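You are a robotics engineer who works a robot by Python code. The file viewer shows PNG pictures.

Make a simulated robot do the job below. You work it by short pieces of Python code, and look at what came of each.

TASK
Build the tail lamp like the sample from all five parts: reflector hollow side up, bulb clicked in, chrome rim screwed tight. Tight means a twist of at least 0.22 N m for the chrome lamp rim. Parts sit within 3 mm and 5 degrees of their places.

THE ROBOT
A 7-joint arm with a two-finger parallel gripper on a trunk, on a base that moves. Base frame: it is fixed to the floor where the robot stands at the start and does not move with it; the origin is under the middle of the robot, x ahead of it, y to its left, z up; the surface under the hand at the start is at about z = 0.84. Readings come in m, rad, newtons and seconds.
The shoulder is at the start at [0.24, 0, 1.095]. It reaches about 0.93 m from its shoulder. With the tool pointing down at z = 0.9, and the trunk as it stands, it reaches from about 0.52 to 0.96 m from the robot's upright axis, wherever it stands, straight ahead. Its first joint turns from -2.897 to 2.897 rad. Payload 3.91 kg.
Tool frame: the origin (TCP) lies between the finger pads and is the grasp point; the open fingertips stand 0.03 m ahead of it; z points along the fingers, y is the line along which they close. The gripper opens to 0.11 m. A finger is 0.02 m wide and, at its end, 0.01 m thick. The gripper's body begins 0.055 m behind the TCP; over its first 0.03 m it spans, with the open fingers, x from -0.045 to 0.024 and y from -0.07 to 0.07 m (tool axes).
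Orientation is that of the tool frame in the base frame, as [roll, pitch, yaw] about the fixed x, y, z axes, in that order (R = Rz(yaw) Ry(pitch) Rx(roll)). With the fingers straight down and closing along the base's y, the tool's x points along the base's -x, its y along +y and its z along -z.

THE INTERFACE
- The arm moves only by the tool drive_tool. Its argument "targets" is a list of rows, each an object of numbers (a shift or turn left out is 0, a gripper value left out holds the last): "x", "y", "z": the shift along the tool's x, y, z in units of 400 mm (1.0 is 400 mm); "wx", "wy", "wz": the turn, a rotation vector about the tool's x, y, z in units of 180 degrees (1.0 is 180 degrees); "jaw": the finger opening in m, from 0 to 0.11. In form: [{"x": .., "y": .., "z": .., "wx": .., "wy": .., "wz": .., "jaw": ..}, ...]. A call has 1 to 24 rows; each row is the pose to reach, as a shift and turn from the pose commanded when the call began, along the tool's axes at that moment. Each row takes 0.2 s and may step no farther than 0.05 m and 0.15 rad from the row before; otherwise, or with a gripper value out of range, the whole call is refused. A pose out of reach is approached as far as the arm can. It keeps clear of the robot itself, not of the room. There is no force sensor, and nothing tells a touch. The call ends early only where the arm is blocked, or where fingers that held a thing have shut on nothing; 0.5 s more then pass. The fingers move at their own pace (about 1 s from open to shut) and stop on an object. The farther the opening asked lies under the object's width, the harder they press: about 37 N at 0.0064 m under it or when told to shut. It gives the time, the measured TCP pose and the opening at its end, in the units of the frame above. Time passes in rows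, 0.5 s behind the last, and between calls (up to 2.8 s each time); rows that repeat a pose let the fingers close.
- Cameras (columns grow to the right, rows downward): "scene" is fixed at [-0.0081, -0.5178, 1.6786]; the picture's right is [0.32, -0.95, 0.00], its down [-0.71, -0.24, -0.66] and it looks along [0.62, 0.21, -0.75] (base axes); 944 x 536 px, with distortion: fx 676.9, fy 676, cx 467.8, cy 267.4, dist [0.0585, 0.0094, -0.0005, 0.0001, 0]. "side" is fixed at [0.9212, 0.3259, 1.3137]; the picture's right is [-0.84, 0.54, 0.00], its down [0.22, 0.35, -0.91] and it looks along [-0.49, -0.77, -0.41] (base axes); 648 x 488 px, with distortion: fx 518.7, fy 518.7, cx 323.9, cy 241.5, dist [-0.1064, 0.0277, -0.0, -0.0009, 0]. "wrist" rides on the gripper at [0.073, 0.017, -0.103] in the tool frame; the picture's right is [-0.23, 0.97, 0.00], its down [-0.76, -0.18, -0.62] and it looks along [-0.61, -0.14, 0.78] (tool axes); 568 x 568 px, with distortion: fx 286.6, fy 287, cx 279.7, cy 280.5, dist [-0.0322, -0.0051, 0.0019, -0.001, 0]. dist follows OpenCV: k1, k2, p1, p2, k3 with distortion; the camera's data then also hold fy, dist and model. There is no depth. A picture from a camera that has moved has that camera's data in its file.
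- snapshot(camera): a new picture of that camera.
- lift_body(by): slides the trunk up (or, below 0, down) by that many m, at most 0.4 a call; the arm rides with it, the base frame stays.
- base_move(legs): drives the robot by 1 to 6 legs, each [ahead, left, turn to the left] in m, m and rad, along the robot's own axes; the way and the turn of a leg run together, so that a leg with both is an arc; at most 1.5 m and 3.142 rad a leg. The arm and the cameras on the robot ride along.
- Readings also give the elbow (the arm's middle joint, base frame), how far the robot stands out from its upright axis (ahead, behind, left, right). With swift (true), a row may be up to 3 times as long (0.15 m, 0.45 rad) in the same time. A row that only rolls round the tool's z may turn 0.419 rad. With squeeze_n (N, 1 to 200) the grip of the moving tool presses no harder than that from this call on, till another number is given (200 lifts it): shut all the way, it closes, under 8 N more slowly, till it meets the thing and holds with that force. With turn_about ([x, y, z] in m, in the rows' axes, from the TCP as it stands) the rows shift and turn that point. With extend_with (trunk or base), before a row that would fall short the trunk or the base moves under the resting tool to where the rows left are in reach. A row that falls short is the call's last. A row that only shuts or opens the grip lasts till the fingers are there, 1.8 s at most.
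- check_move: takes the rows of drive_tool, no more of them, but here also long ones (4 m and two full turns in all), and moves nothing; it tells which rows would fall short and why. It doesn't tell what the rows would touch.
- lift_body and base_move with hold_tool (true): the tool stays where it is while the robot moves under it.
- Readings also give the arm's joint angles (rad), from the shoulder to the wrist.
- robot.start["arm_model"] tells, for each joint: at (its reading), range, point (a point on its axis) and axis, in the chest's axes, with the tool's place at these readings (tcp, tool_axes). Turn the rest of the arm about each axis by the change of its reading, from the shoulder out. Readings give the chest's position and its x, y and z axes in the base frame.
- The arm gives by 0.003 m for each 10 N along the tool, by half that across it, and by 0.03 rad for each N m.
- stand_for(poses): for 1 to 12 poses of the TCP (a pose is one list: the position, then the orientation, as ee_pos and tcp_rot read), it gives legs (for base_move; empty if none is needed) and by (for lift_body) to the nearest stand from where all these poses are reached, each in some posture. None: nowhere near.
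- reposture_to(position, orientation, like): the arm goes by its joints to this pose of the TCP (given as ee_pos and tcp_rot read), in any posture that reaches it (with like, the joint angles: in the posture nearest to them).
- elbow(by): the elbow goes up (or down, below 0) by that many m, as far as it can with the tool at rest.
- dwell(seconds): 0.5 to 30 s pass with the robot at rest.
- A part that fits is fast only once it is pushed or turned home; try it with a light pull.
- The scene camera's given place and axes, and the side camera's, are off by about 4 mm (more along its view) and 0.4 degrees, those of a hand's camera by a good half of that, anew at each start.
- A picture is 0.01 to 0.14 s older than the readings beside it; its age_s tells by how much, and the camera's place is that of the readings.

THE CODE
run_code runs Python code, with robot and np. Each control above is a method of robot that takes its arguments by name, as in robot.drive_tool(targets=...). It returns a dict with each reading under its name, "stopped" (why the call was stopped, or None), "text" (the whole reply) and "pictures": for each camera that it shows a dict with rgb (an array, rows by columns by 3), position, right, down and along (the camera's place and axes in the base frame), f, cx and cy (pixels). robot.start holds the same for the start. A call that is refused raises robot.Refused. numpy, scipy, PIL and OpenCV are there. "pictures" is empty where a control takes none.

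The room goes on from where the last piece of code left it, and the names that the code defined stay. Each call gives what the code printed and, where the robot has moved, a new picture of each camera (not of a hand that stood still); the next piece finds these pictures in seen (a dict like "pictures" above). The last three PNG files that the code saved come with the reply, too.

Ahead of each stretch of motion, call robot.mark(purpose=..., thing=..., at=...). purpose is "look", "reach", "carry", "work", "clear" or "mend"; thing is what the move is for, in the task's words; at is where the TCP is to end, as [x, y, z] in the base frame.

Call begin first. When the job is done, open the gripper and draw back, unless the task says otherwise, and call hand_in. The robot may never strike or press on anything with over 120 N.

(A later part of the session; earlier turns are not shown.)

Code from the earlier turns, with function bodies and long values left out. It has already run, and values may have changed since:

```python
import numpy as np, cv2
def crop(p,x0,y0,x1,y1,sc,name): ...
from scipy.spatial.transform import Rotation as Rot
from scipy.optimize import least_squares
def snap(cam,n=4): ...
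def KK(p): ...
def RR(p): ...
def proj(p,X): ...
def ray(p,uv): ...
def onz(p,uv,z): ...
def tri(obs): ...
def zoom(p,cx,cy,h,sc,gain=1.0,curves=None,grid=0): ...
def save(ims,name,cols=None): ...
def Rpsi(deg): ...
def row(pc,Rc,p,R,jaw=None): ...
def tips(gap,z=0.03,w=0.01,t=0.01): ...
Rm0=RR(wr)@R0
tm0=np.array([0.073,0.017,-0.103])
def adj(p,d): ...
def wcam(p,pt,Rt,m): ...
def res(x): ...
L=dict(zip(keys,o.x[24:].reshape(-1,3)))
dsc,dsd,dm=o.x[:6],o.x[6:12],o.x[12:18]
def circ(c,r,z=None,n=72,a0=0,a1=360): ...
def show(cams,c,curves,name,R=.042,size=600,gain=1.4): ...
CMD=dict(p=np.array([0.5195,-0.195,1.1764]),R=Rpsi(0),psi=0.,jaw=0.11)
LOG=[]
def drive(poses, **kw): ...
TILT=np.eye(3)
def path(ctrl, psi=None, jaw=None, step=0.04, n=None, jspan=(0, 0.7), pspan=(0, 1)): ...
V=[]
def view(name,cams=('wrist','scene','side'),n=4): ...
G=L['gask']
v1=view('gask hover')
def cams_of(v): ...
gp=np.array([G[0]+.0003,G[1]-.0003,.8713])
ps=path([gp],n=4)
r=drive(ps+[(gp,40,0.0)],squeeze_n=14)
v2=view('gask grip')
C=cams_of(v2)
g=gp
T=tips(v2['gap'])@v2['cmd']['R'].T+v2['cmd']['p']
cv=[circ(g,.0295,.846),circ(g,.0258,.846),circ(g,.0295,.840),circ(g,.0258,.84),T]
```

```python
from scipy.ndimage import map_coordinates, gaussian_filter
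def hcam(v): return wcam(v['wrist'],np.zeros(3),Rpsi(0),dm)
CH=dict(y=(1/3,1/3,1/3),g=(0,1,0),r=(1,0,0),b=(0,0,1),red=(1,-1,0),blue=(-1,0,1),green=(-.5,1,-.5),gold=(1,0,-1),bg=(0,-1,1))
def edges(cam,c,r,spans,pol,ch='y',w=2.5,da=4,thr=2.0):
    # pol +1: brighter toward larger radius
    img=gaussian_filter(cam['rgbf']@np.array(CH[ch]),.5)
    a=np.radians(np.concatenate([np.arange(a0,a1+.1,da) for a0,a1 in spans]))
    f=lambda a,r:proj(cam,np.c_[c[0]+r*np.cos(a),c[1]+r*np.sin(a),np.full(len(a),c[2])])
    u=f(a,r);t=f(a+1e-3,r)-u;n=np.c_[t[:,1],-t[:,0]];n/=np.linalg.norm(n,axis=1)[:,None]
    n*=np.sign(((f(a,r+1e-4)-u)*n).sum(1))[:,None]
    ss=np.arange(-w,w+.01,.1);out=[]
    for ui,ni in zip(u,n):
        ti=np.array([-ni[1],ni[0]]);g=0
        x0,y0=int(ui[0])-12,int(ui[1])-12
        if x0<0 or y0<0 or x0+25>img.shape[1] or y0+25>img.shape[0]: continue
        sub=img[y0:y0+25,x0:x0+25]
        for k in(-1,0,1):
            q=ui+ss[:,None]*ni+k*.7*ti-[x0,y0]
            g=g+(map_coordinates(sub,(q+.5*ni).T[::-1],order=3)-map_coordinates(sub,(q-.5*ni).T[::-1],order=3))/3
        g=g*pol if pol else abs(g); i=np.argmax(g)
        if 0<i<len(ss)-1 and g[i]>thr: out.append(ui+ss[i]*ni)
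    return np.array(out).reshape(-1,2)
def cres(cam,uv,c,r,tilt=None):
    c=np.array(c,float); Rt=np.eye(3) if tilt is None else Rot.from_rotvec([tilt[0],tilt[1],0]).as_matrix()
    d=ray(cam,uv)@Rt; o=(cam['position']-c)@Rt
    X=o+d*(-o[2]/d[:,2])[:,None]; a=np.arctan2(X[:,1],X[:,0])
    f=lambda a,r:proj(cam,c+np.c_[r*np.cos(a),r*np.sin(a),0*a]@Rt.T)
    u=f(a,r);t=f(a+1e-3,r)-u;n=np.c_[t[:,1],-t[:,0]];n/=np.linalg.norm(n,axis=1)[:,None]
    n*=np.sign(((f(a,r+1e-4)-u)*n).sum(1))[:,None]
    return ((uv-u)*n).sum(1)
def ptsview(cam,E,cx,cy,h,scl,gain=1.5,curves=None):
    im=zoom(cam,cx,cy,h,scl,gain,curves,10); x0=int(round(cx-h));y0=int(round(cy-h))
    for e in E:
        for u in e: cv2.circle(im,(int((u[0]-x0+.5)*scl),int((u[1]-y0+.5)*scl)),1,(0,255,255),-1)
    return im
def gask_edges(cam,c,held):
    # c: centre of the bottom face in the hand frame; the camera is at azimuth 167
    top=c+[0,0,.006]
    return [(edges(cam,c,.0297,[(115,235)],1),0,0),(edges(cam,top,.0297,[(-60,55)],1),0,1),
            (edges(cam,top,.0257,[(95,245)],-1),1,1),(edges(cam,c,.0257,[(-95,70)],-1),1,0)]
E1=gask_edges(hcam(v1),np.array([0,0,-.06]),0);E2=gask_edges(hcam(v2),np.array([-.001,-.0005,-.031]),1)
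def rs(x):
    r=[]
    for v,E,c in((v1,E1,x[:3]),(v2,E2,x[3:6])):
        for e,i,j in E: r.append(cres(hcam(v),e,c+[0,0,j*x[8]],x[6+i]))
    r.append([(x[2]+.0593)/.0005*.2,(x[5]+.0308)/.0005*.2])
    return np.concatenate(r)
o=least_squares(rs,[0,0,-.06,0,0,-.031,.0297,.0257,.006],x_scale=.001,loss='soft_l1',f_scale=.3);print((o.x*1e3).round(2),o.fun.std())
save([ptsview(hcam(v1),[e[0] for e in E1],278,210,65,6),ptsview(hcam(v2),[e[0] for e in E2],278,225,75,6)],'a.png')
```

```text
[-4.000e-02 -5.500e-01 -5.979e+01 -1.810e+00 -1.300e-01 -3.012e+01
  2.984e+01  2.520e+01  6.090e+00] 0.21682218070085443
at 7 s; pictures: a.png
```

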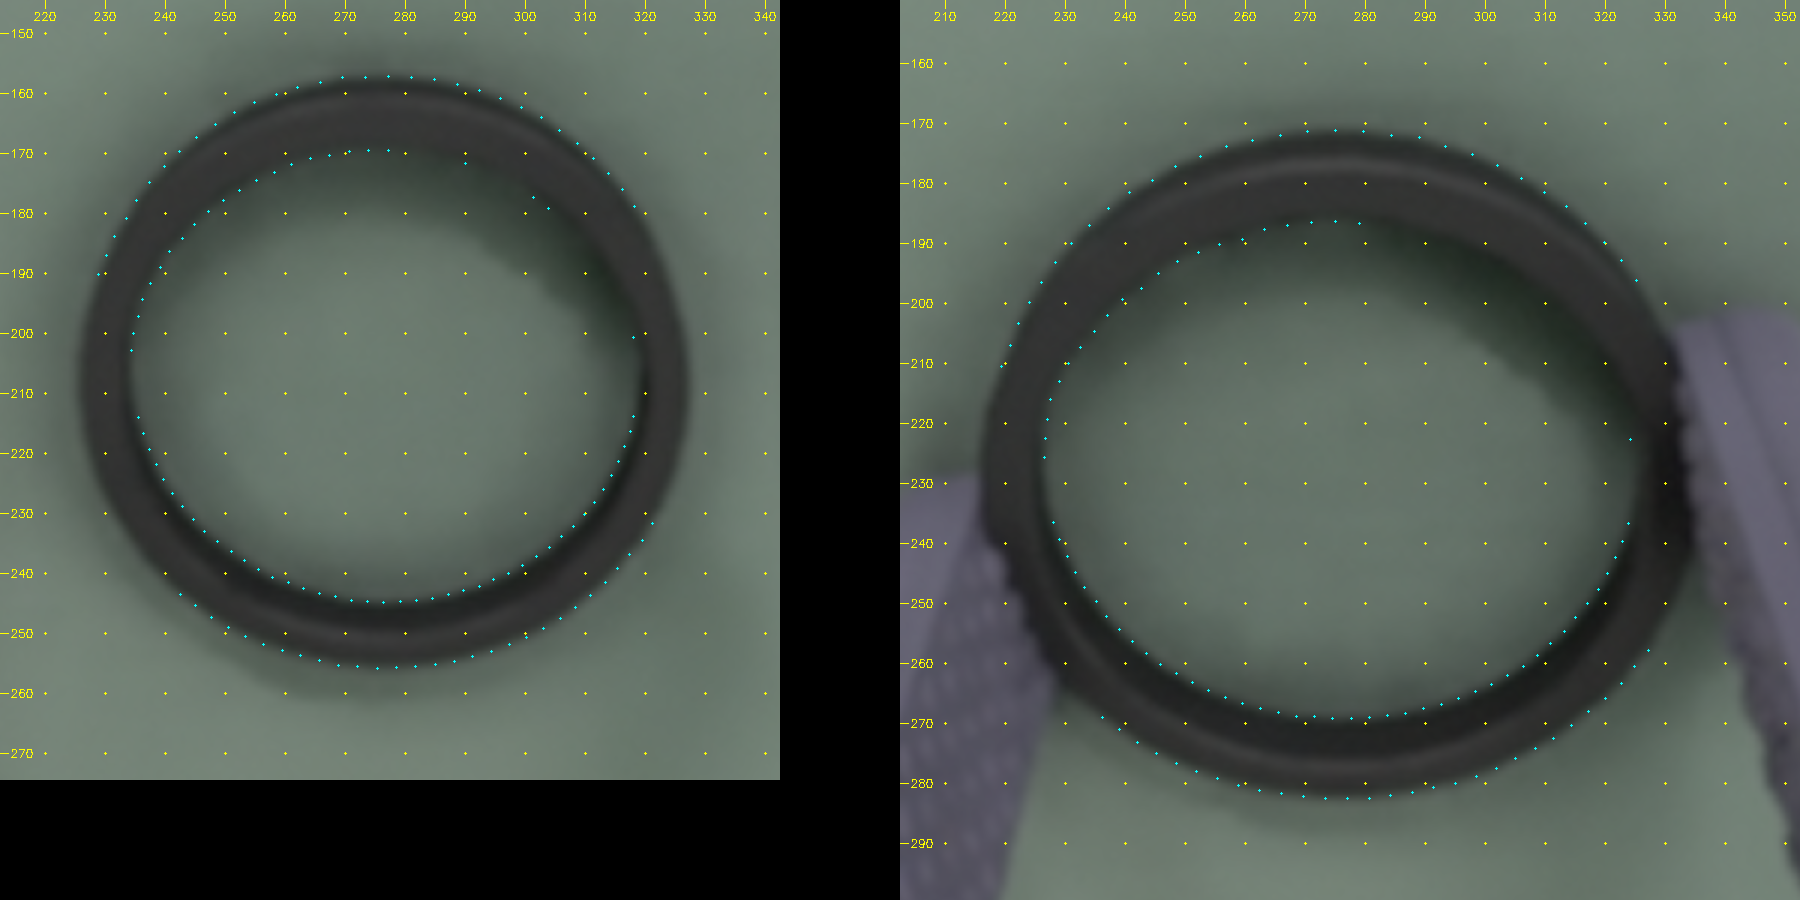

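```python
np.set_printoptions(suppress=True,linewidth=160)
GK=o.x.copy()
H=L['neck'].copy()
def Rz(d): return Rot.from_euler('z',d,degrees=True).as_matrix()
off=Rz(40)@np.array([-.0018,-.0001,0])
tp=np.array([H[0],H[1],.955])-off
robot.mark(purpose='carry',thing='gasket (black sealing ring)',at=[float(tp[0]),float(tp[1]),0.918])
r=drive(path([(gp[0],gp[1],.99),(tp[0]+.03,tp[1]+.03,1.01),tp],step=.042))
v3=view('gask over housing')
C=cams_of(v3); h=H
cv=[circ(h,.0255),circ(h,.0185),circ(h,.0105,L['sock'][2]),circ(h,.031,h[2]-.012)]
save([zoom(C[2],278,205,90,7,1.5,cv,10)],'a.png')
show(C[:2],[h[0],h[1],.91],cv,'b.png',R=.055,size=800)
```

```text
t 10.6 stopped None cmd [ 0.5603 -0.5264  0.955 ] 40.0 err mm [ 1.5  0.1 -0.8] rot mrad [-3.3 -0.1  0.5] gap 0.0577 q [0.377, 1.724, 1.602, 1.281, 1.414, 1.585, 0.784] chest [0.1397, 0.0004, 1.0949]
gask over housing cam-derived tool - cmd mm [ 1.54  1.72 -1.5 ] rot [-0.8  2.6  2. ]
at 11 s; pictures: scene, wrist, side, a.png, b.png
```

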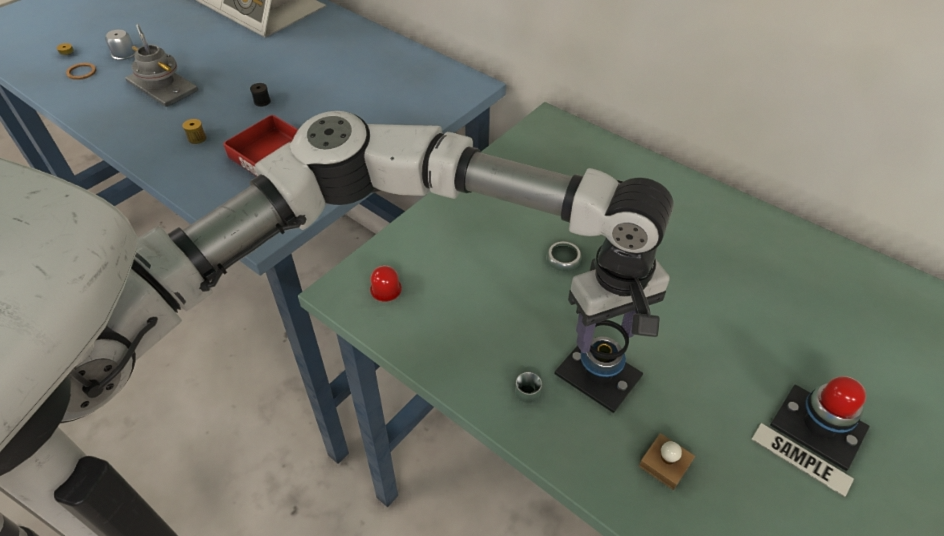

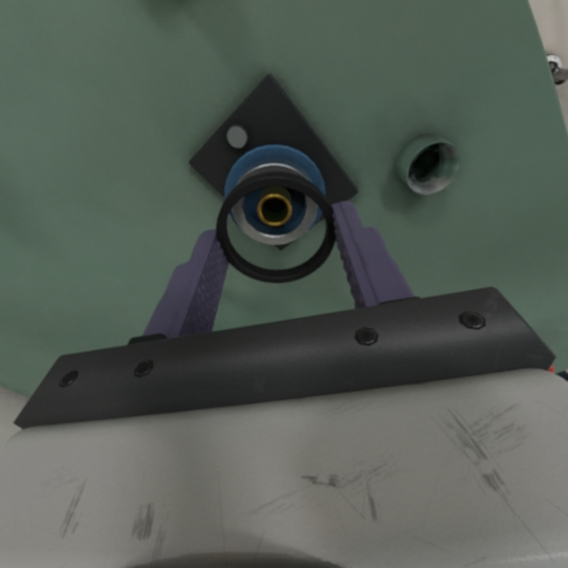

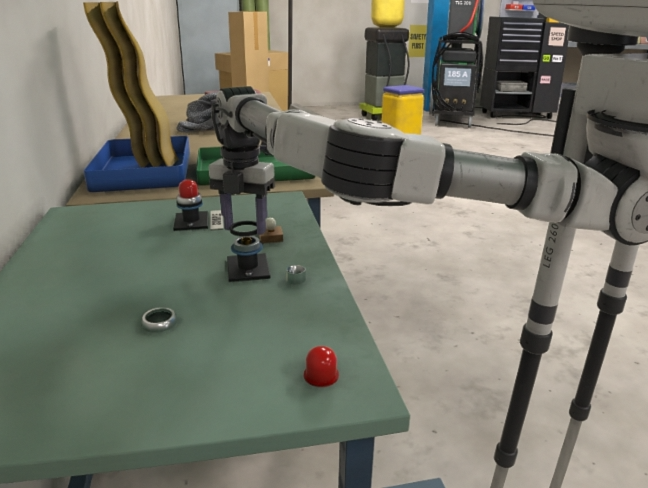

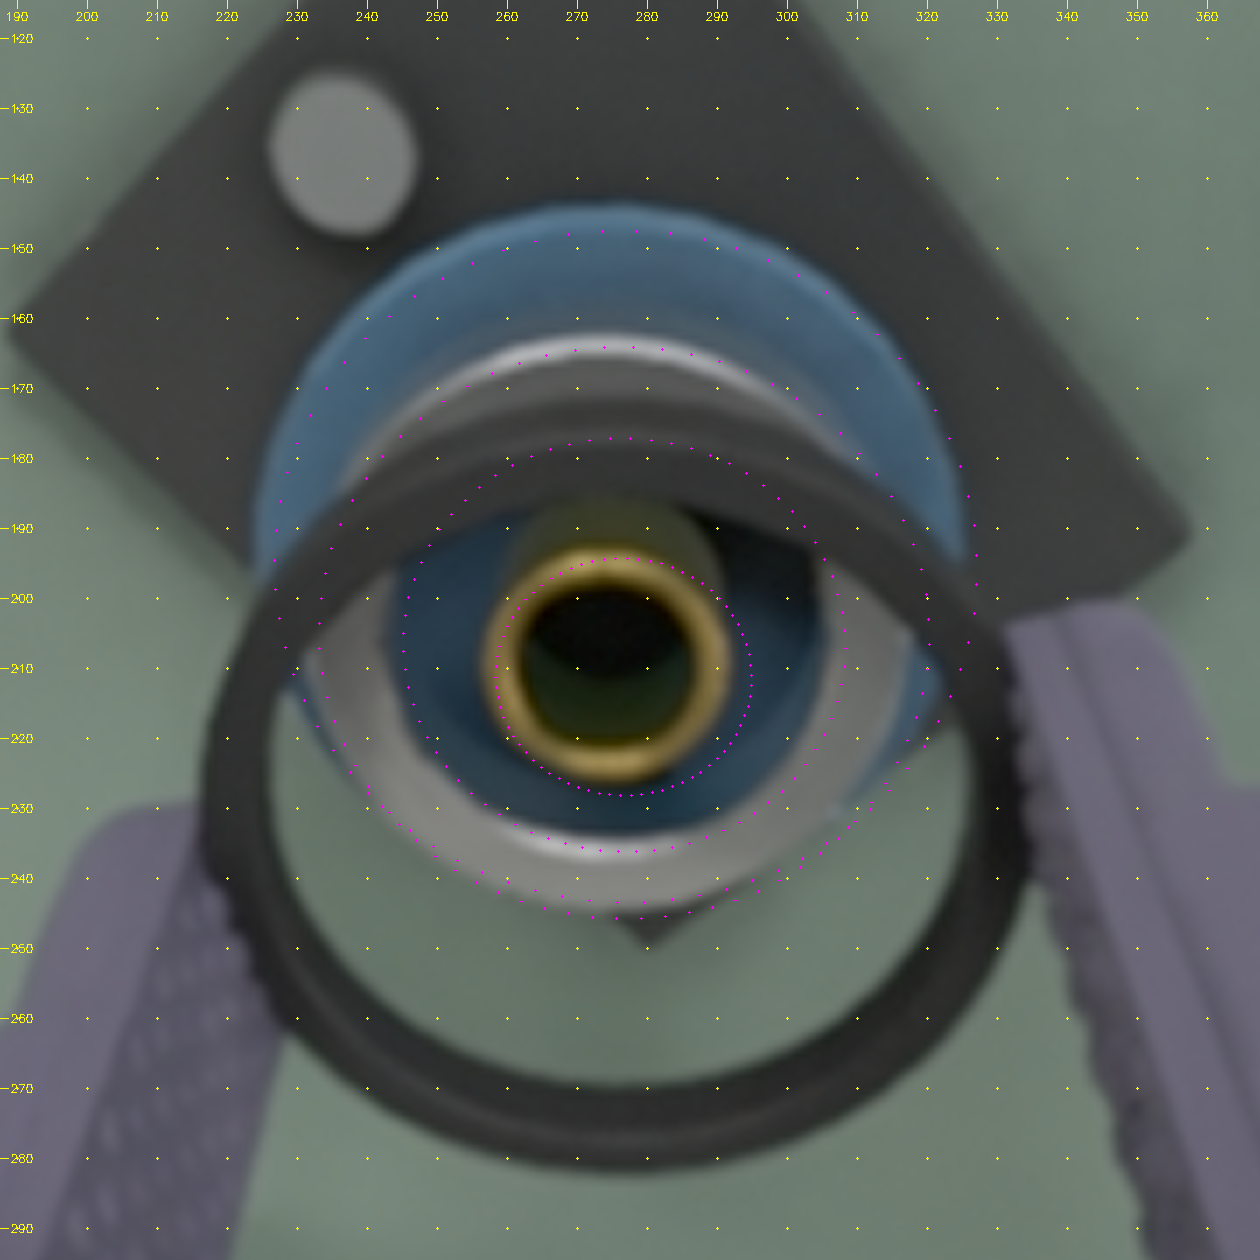

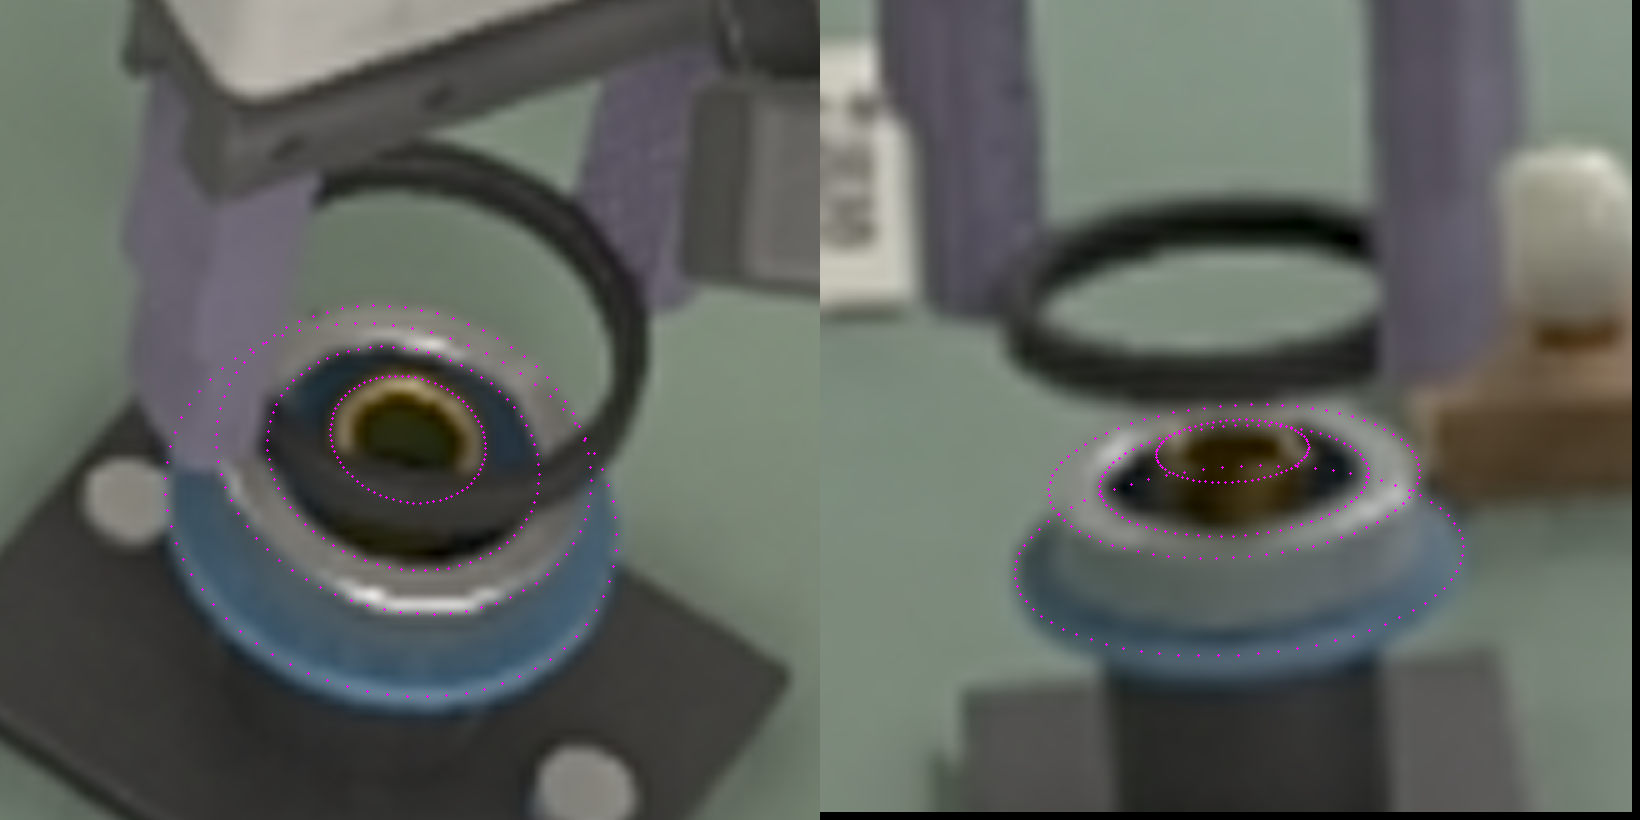

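```python
def est(v):
    # tool pose from the two readings
    p=(v['p']+v['pw'])/2; R=Rot.from_matrix([v['R'],v['Rw']]).mean().as_matrix(); return p,R
def toH(v,X):
    p,R=est(v); return (np.array(X)-p)@(R@Rpsi(0).T)
def toW(v,X):
    p,R=est(v); return np.array(X)@(R@Rpsi(0).T).T+p
hc=hcam(v3); c=toH(v3,H); print(c*1e3)
dz=lambda z:np.array([0,0,z])
HE=dict(so=edges(hc,c+dz(.0044),.0103,[(0,355)],-1,'r',da=8),si=edges(hc,c+dz(.0044),.0075,[(0,355)],1,'r',da=8),
 ni=edges(hc,c,.0183,[(-110,75)],1,'r'),no=np.r_[edges(hc,c,.0252,[(-95,70)],1,'green',thr=1),edges(hc,c,.0252,[(135,210)],-1,'r')],
 fl=edges(hc,c+dz(-.012),.0315,[(85,250)],-1,'b'))
for k,z,r_ in(('so',.0044,.0103),('si',.0044,.0075),('ni',0,.0183),('no',0,.025),('fl',-.012,.0315)):
    o=least_squares(lambda x:cres(hc,HE[k],[x[0],x[1],c[2]+z],x[2]),[c[0],c[1],r_],x_scale=.001,loss='soft_l1',f_scale=.3); print(k,(o.x*1e3).round(2),o.fun.std().round(2),len(o.fun))
cg=GK[3:6];top=cg+dz(.006)
E3=[(edges(hc,cg,.0298,[(100,125),(225,242)],1,'b'),0,0),(edges(hc,cg,.0298,[(130,220)],1,'r',w=1.5),0,0),(edges(hc,top,.0298,[(-60,55)],1),0,1),(edges(hc,cg,.0252,[(-85,70)],-1),1,0),(edges(hc,top,.0252,[(105,125),(215,235)],-1),1,1)]
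o=least_squares(lambda x:np.concatenate([cres(hc,e,x+dz(j*GK[8]),GK[6+i]) for e,i,j in E3]),cg,x_scale=.001,loss='soft_l1',f_scale=.3);print('gask',(o.x*1e3).round(2),o.fun.std())
save([ptsview(hc,list(HE.values())+[e[0] for e in E3],278,212,78,8)],'a.png')
# fixed cameras: gasket in the base frame
gw=toW(v3,o.x); print('gasket world by wrist',gw)
C=cams_of(v3)
Es=[(C[1],edges(C[1],gw+dz(.006),.0297,[(200,300)],1,w=1.5,da=8),0,1),(C[1],edges(C[1],gw,.0253,[(200,290)],-1,w=1.5,da=8),1,0),(C[1],edges(C[1],gw+dz(.006),.0253,[(20,110)],-1,w=1.5,da=8),1,1),(C[1],edges(C[1],gw,.0297,[(-5,105)],1,w=1.5,da=8),0,0),
(C[0],edges(C[0],gw+dz(.006),.0297,[(-40,-10)],1,w=1.5,da=8),0,1),(C[0],edges(C[0],gw,.0253,[(-85,20)],-1,w=1.5,da=8),1,0),(C[0],edges(C[0],gw,.0297,[(215,265)],1,w=1.5,da=8),0,0),(C[0],edges(C[0],gw+dz(.006),.0253,[(222,265)],-1,w=1.5,da=8),1,1)]
o2=least_squares(lambda x:np.concatenate([cres(cm,e,x[:3]+dz(j*.006),x[3+i]) for cm,e,i,j in Es]),np.r_[gw,.0297,.0253],x_scale=.001);print(o2.x.round(4),o2.fun.std(),'H',H.round(4))
```

```text
[ -3.42380145   0.24607534 -54.99292108]
so [-3.78 -1.1   9.77] 0.15 32
si [-3.91 -1.02  7.62] 0.23 45
ni [-3.52 -1.15 18.38] 0.21 39
no [-3.28 -0.97 25.33] 0.66 45
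fl [-4.25 -0.89 30.83] 0.1 33
gask [ -1.98  -0.11 -29.94] 0.33512434139304964
gasket world by wrist [ 0.56032792 -0.52689195  0.92391553]
[ 0.56   -0.526   0.9237  0.0298  0.0253] 0.16711064442305357 H [ 0.559  -0.5276  0.8989]
at 11 s; pictures: a.png
```

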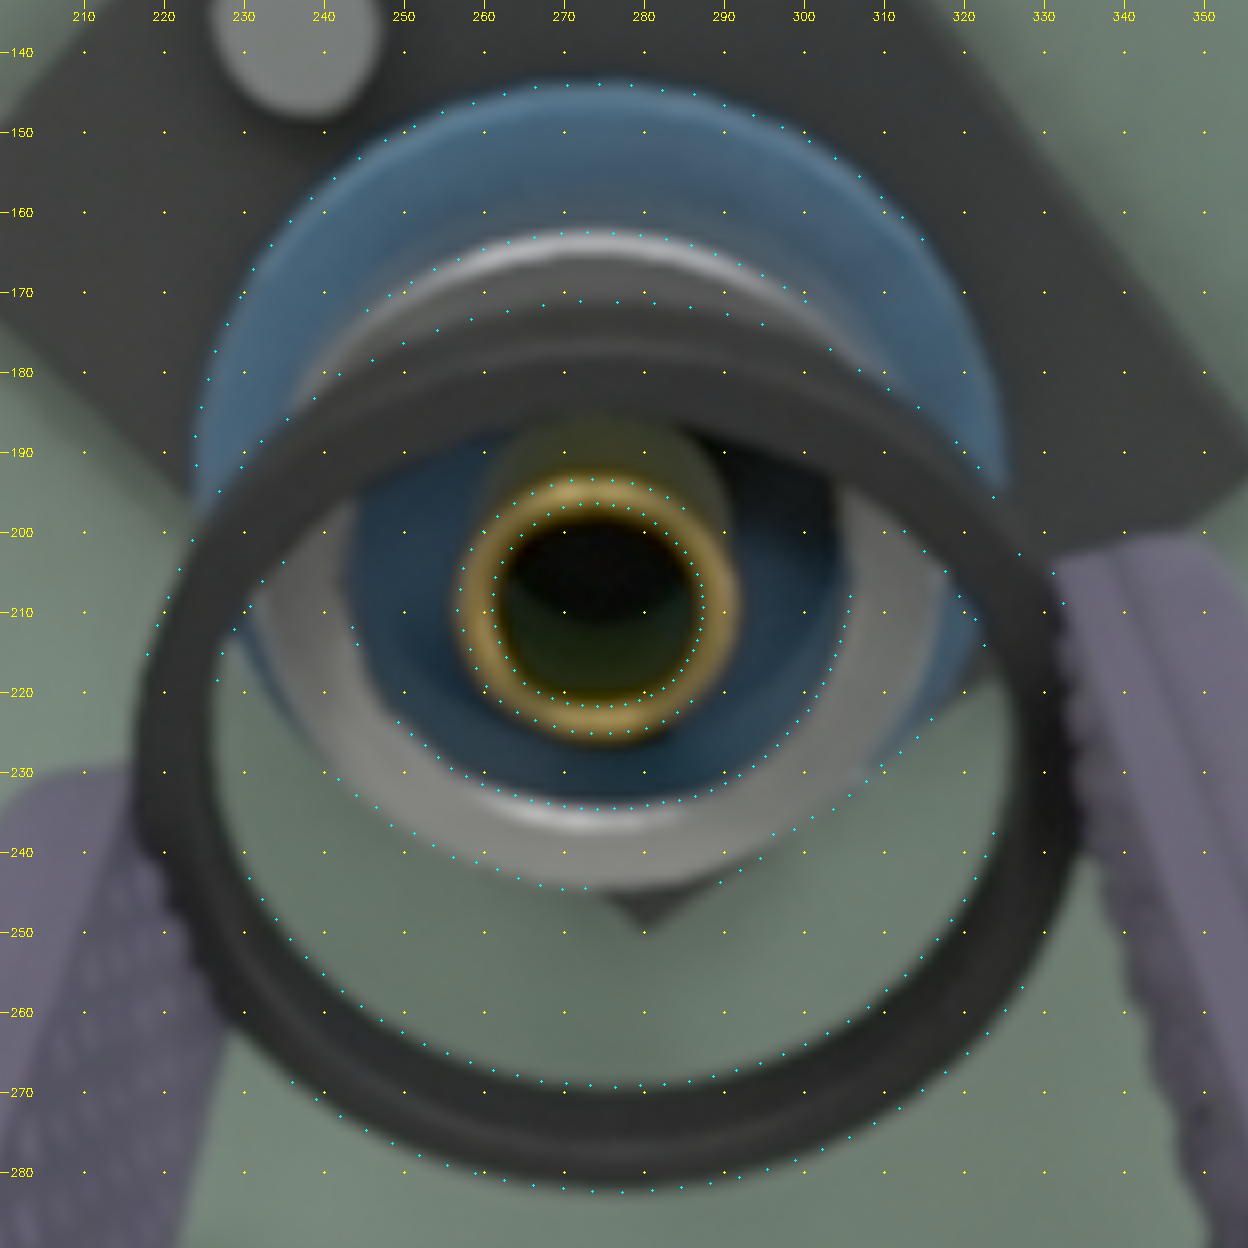

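```python
cg=o.x.copy()
tp=CMD['p']+[-.0008,-.0017,0]; tp[2]=.9322
r=drive(path([tp+dz(.01),tp],n=4))
v4=view('gask at neck')
hc=hcam(v4); c=toH(v4,H)+[0,-.001,0]; print(c*1e3)
def hous_fit(hc,c,spans):
    spec=dict(so=(.0044,.0098,-1,'r',8),si=(.0044,.0076,1,'r',8),ni=(0,.0183,1,'r',4),no=(0,.0252,-1,'r',4),nog=(0,.0252,1,'green',4),fl=(-.012,.0309,-1,'b',4))
    HE={}
    for k,sp in spans.items():
        z,r_,pol,ch,da=spec[k]; cc=c.copy()
        for w in (3.5,2):
            HE[k]=edges(hc,cc+dz(z),r_,sp,pol,ch,da=da,w=w,thr=1.5)
            o=least_squares(lambda x:cres(hc,HE[k],[x[0],x[1],c[2]+z],x[2]),[cc[0],cc[1],r_],x_scale=.001,loss='soft_l1',f_scale=.3); cc[:2]=o.x[:2]; r_=o.x[2]
        o1=least_squares(lambda x:cres(hc,HE[k],[x[0],x[1],c[2]+z],spec[k][1]),cc[:2],x_scale=.001,loss='soft_l1',f_scale=.3)
        print(k,(o.x*1e3).round(2),o.fun.std().round(2),len(o.fun),'fixed r',(o1.x*1e3).round(2))
    return HE
HE4=hous_fit(hc,c,dict(so=[(0,355)],si=[(0,355)],ni=[(-130,100)],fl=[(115,225)]))
save([ptsview(hc,list(HE4.values()),278,222,72,8)],'a.png')
C=cams_of(v4);cv=[circ(H,.0297,.901),circ(H,.0297,.907)]
show(C[:2],[h[0],h[1],.90],cv,'b.png',R=.05,size=800)
```

```text
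t 11.8 stopped None cmd [ 0.5595 -0.5281  0.9322] 40.0 err mm [1.8 0.2 0.2] rot mrad [-3.3 -0.1  0.5] gap 0.0577 q [0.386, 1.696, 1.623, 1.279, 1.435, 1.555, 0.78] chest [0.1397, 0.0004, 1.0949]
gask at neck cam-derived tool - cmd mm [1.14 1.28 0.69] rot [0.6 2.  0.7]
[ -1.64382954   0.09957834 -33.78151162]
so [-1.36  0.36  9.63] 0.3 45 fixed r [-1.36  0.32]
si [-1.42  0.47  7.76] 0.35 45 fixed r [-1.4   0.45]
ni [-1.28  0.39 18.46] 0.16 58 fixed r [-1.1   0.33]
fl [-2.29  0.67 30.63] 0.08 28 fixed r [-1.98  0.61]
at 12 s; pictures: scene, wrist, side, a.png, b.png
```

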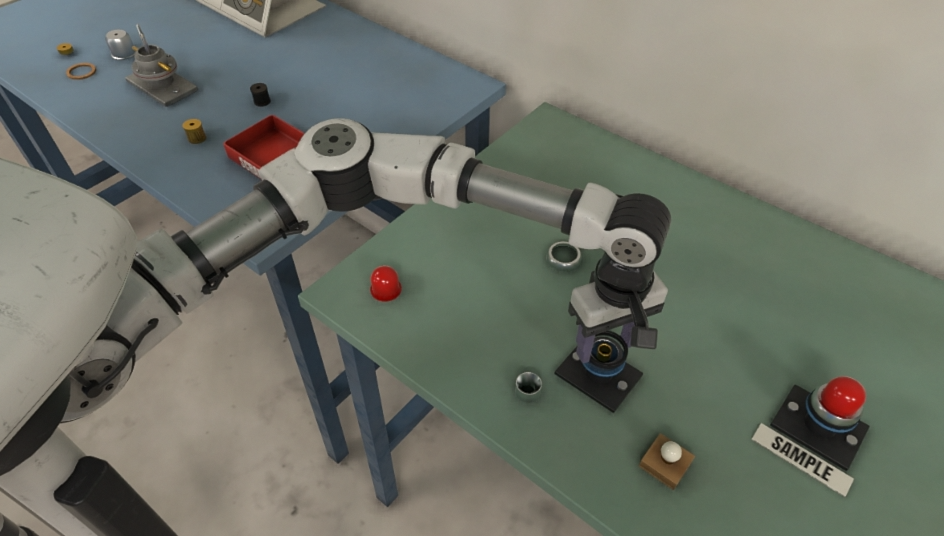

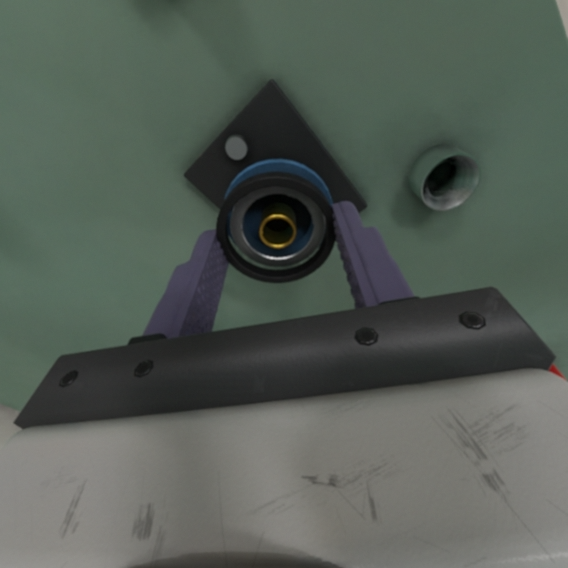

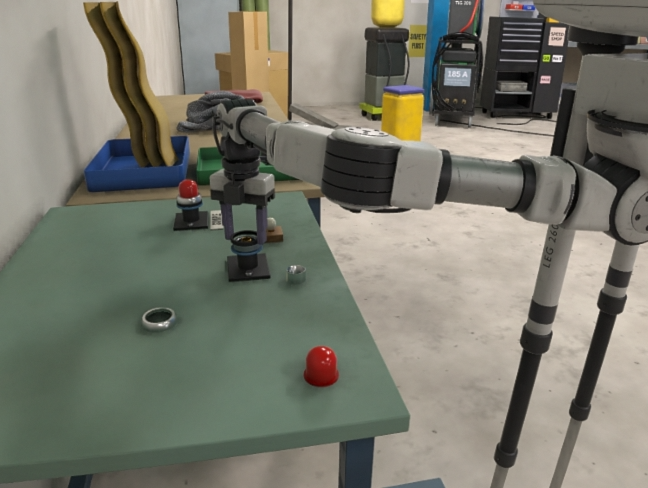

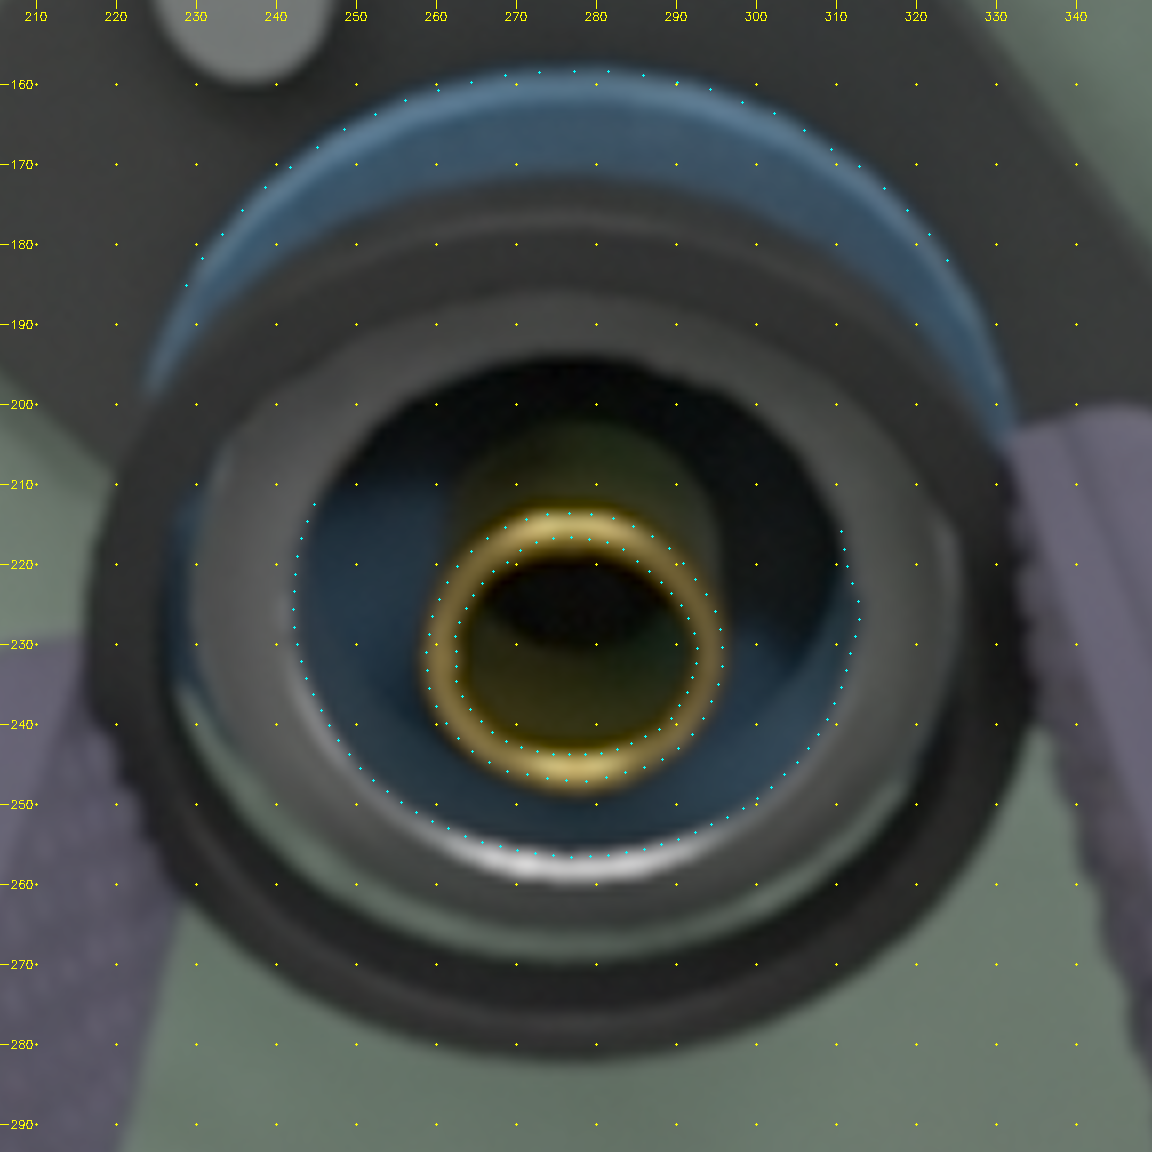

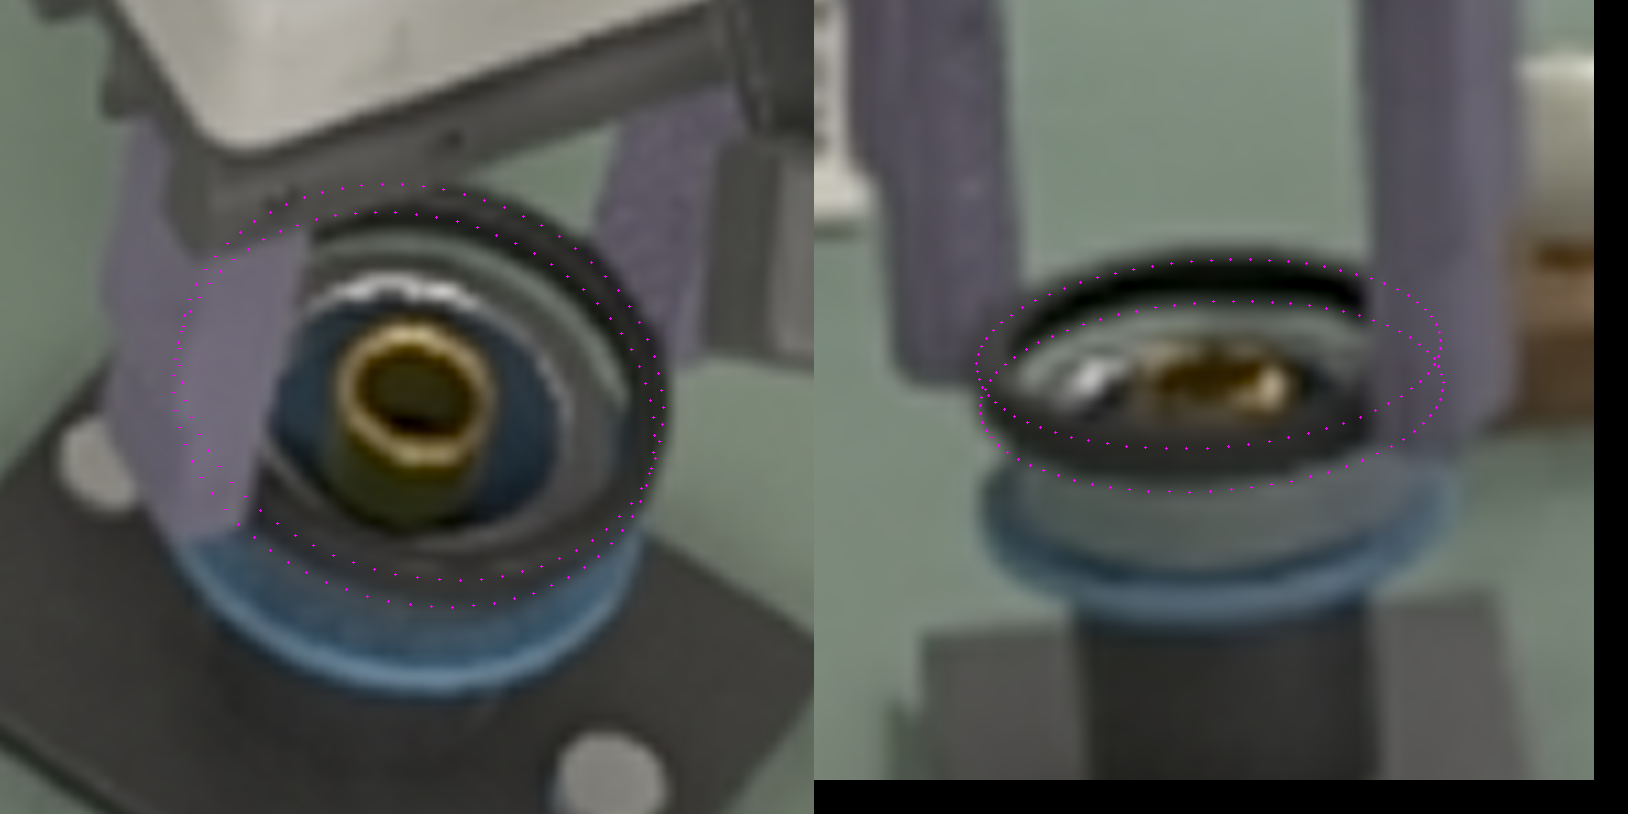

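```python
tp=CMD['p']+[0,.0006,0]
r=drive([(np.r_[tp[:2],z],40,None) for z in (.9315,.930,.9285,.927,.925)])
v5=view('gask on neck')
hc=hcam(v5); c=toH(v5,H)+[0,-.0005,0]; print(c*1e3)
HE5=hous_fit(hc,c,dict(so=[(0,355)],si=[(0,355)],ni=[(-130,100)],fl=[(115,225)]))
save([ptsview(hc,list(HE5.values())+[e[0] for e in E3],278,222,72,8)],'a.png')
C=cams_of(v5);cv=[circ(H,.0297,.895),circ(H,.0297,.901)]
show(C[:2],[h[0],h[1],.90],cv,'b.png',R=.05,size=800)
```

```text
t 13.2 stopped None cmd [ 0.5595 -0.5275  0.925 ] 40 err mm [-0.4 -0.6  3.3] rot mrad [-7.  -1.9  2.5] gap 0.0576 q [0.379, 1.691, 1.627, 1.293, 1.442, 1.545, 0.773] chest [0.1393, 0.0008, 1.095]
gask on neck cam-derived tool - cmd mm [0.53 1.5  3.92] rot [-3.7 -2.2  4.7]
[ -0.76383063  -0.39195721 -29.74481013]
so [-2.1  -0.76  9.58] 0.26 45 fixed r [-2.07 -0.79]
si [-2.22 -0.77  7.67] 0.31 45 fixed r [-2.19 -0.8 ]
ni [-1.92 -0.68 18.38] 0.24 58 fixed r [-1.84 -0.73]
fl [-3.18 -0.48 30.33] 0.07 28 fixed r [-2.55 -0.6 ]
at 13 s; pictures: scene, wrist, side, a.png, b.png
```

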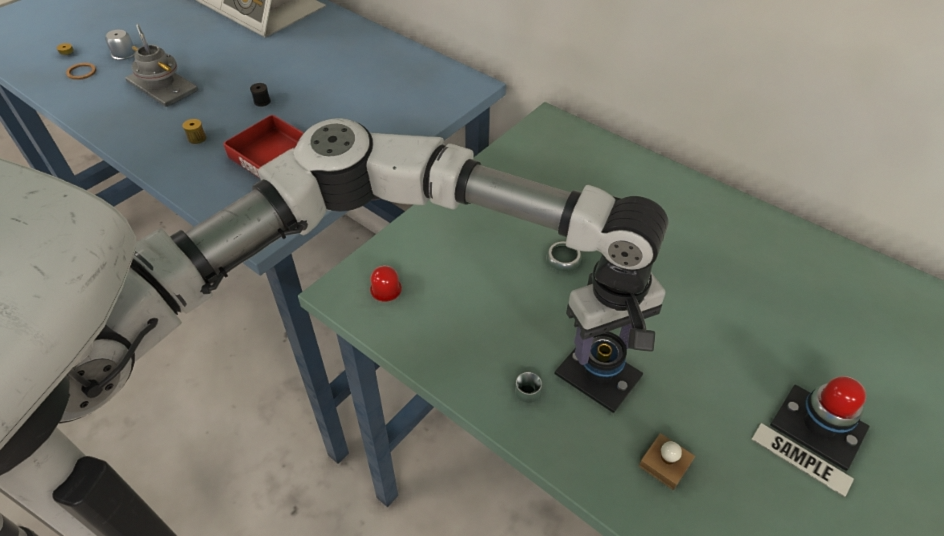

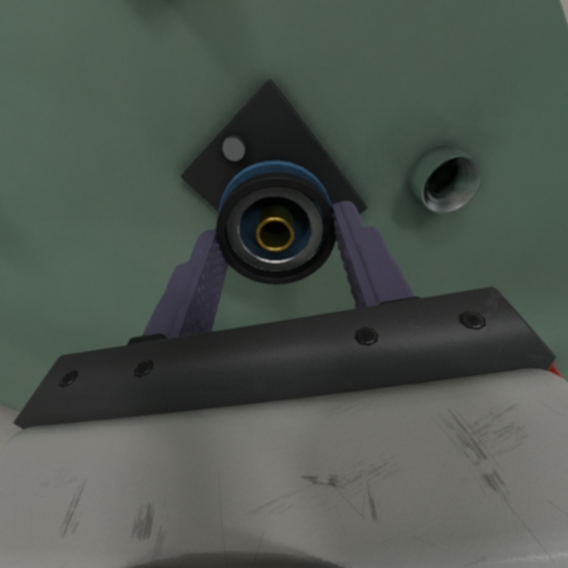

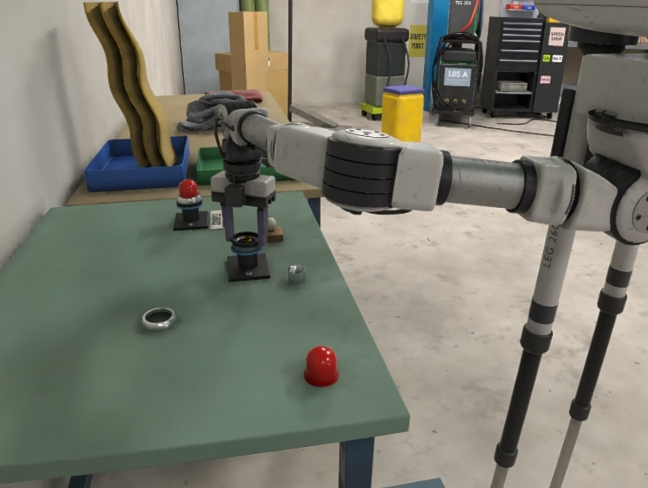

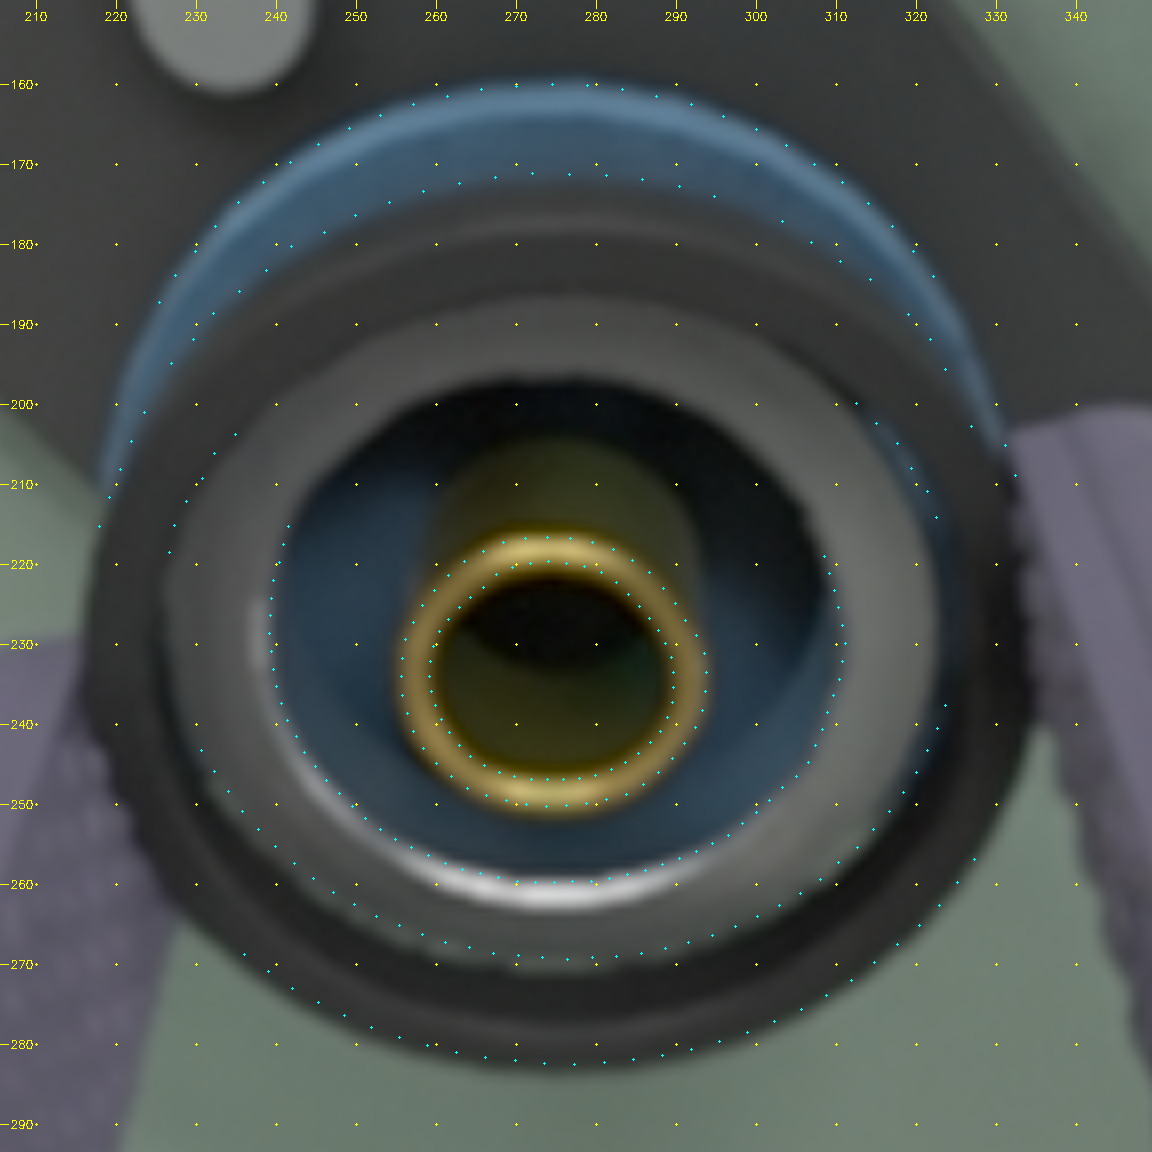

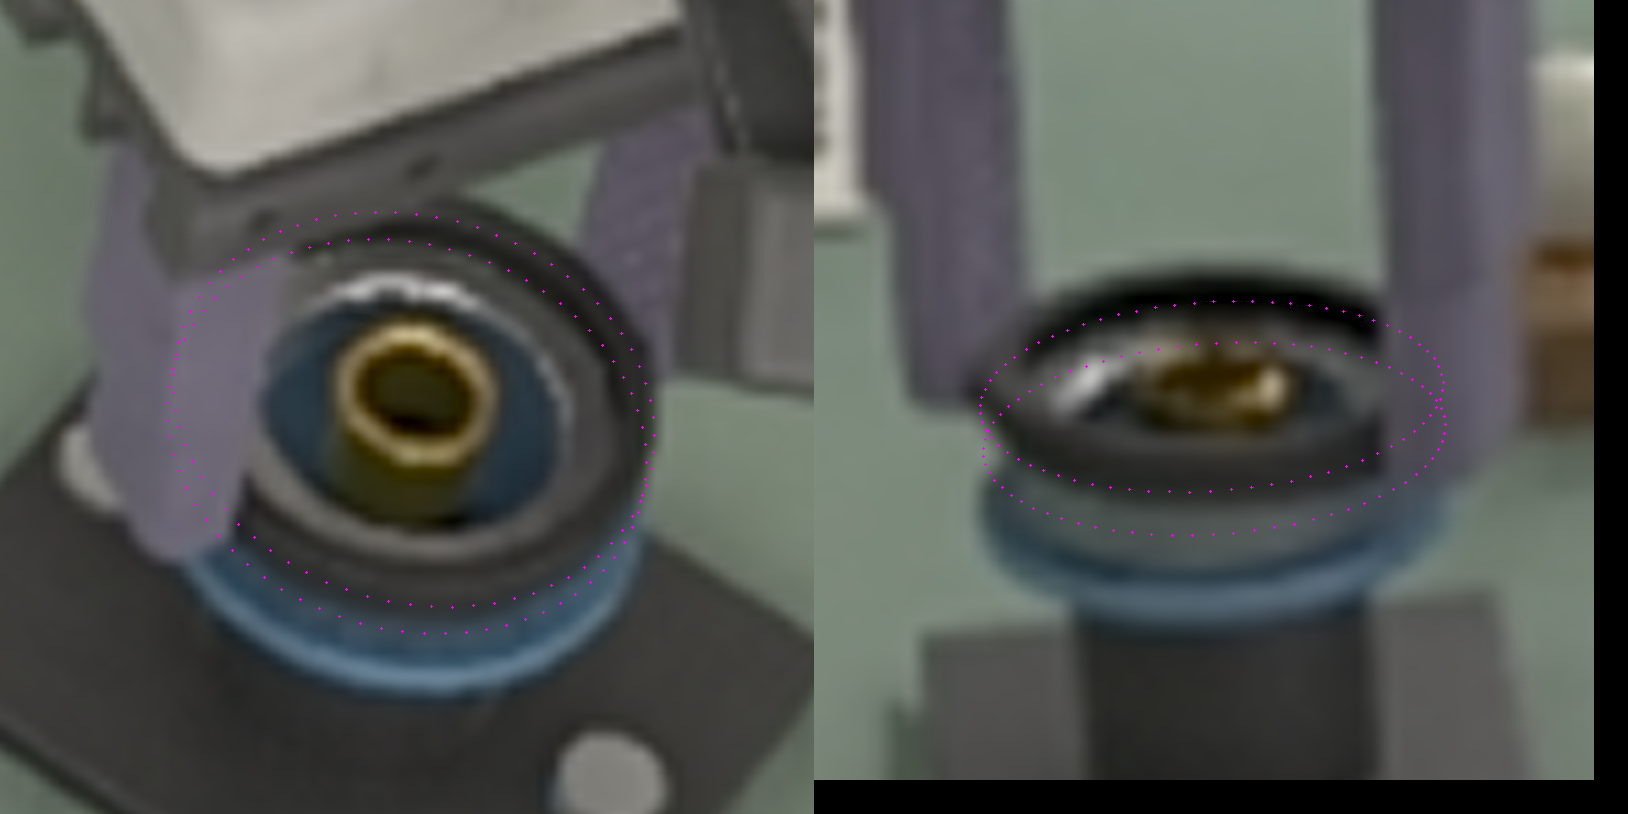

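```python
tp=CMD['p']+Rz(40)@np.array([0,-.0007,0])
r=drive([(np.r_[tp[:2],z],40,None) for z in (.927,.928)])
v6=view('gask on neck 2')
hc=hcam(v6); c=toH(v6,H)+[0,-.0005,0]; print(c*1e3)
HE6=hous_fit(hc,c,dict(so=[(0,355)],si=[(0,355)],ni=[(-180,175)],fl=[(115,225)]))
save([ptsview(hc,list(HE6.values())+[e[0] for e in E3],278,222,72,8,gain=1.8)],'a.png')
```

```text
t 13.9 stopped None cmd [ 0.5599 -0.528   0.928 ] 40 err mm [-0.   0.1  1.3] rot mrad [3.4 1.5 0.5] gap 0.0575 q [0.387, 1.691, 1.628, 1.278, 1.436, 1.553, 0.782] chest [0.1397, 0.0005, 1.0947]
gask on neck 2 cam-derived tool - cmd mm [ 0.62  0.26 -0.64] rot [4.4 2.9 2.9]
[ -0.84688085   0.35258567 -29.46732609]
so [-1.36  0.11  9.64] 0.36 45 fixed r [-1.32  0.13]
si [-1.39  0.24  7.71] 0.34 45 fixed r [-1.36  0.21]
ni [-1.11  0.14 18.49] 0.31 89 fixed r [-1.13  0.13]
fl [-2.5   0.39 30.49] 0.08 28 fixed r [-2.04  0.31]
at 14 s; pictures: scene, wrist, side, a.png
```

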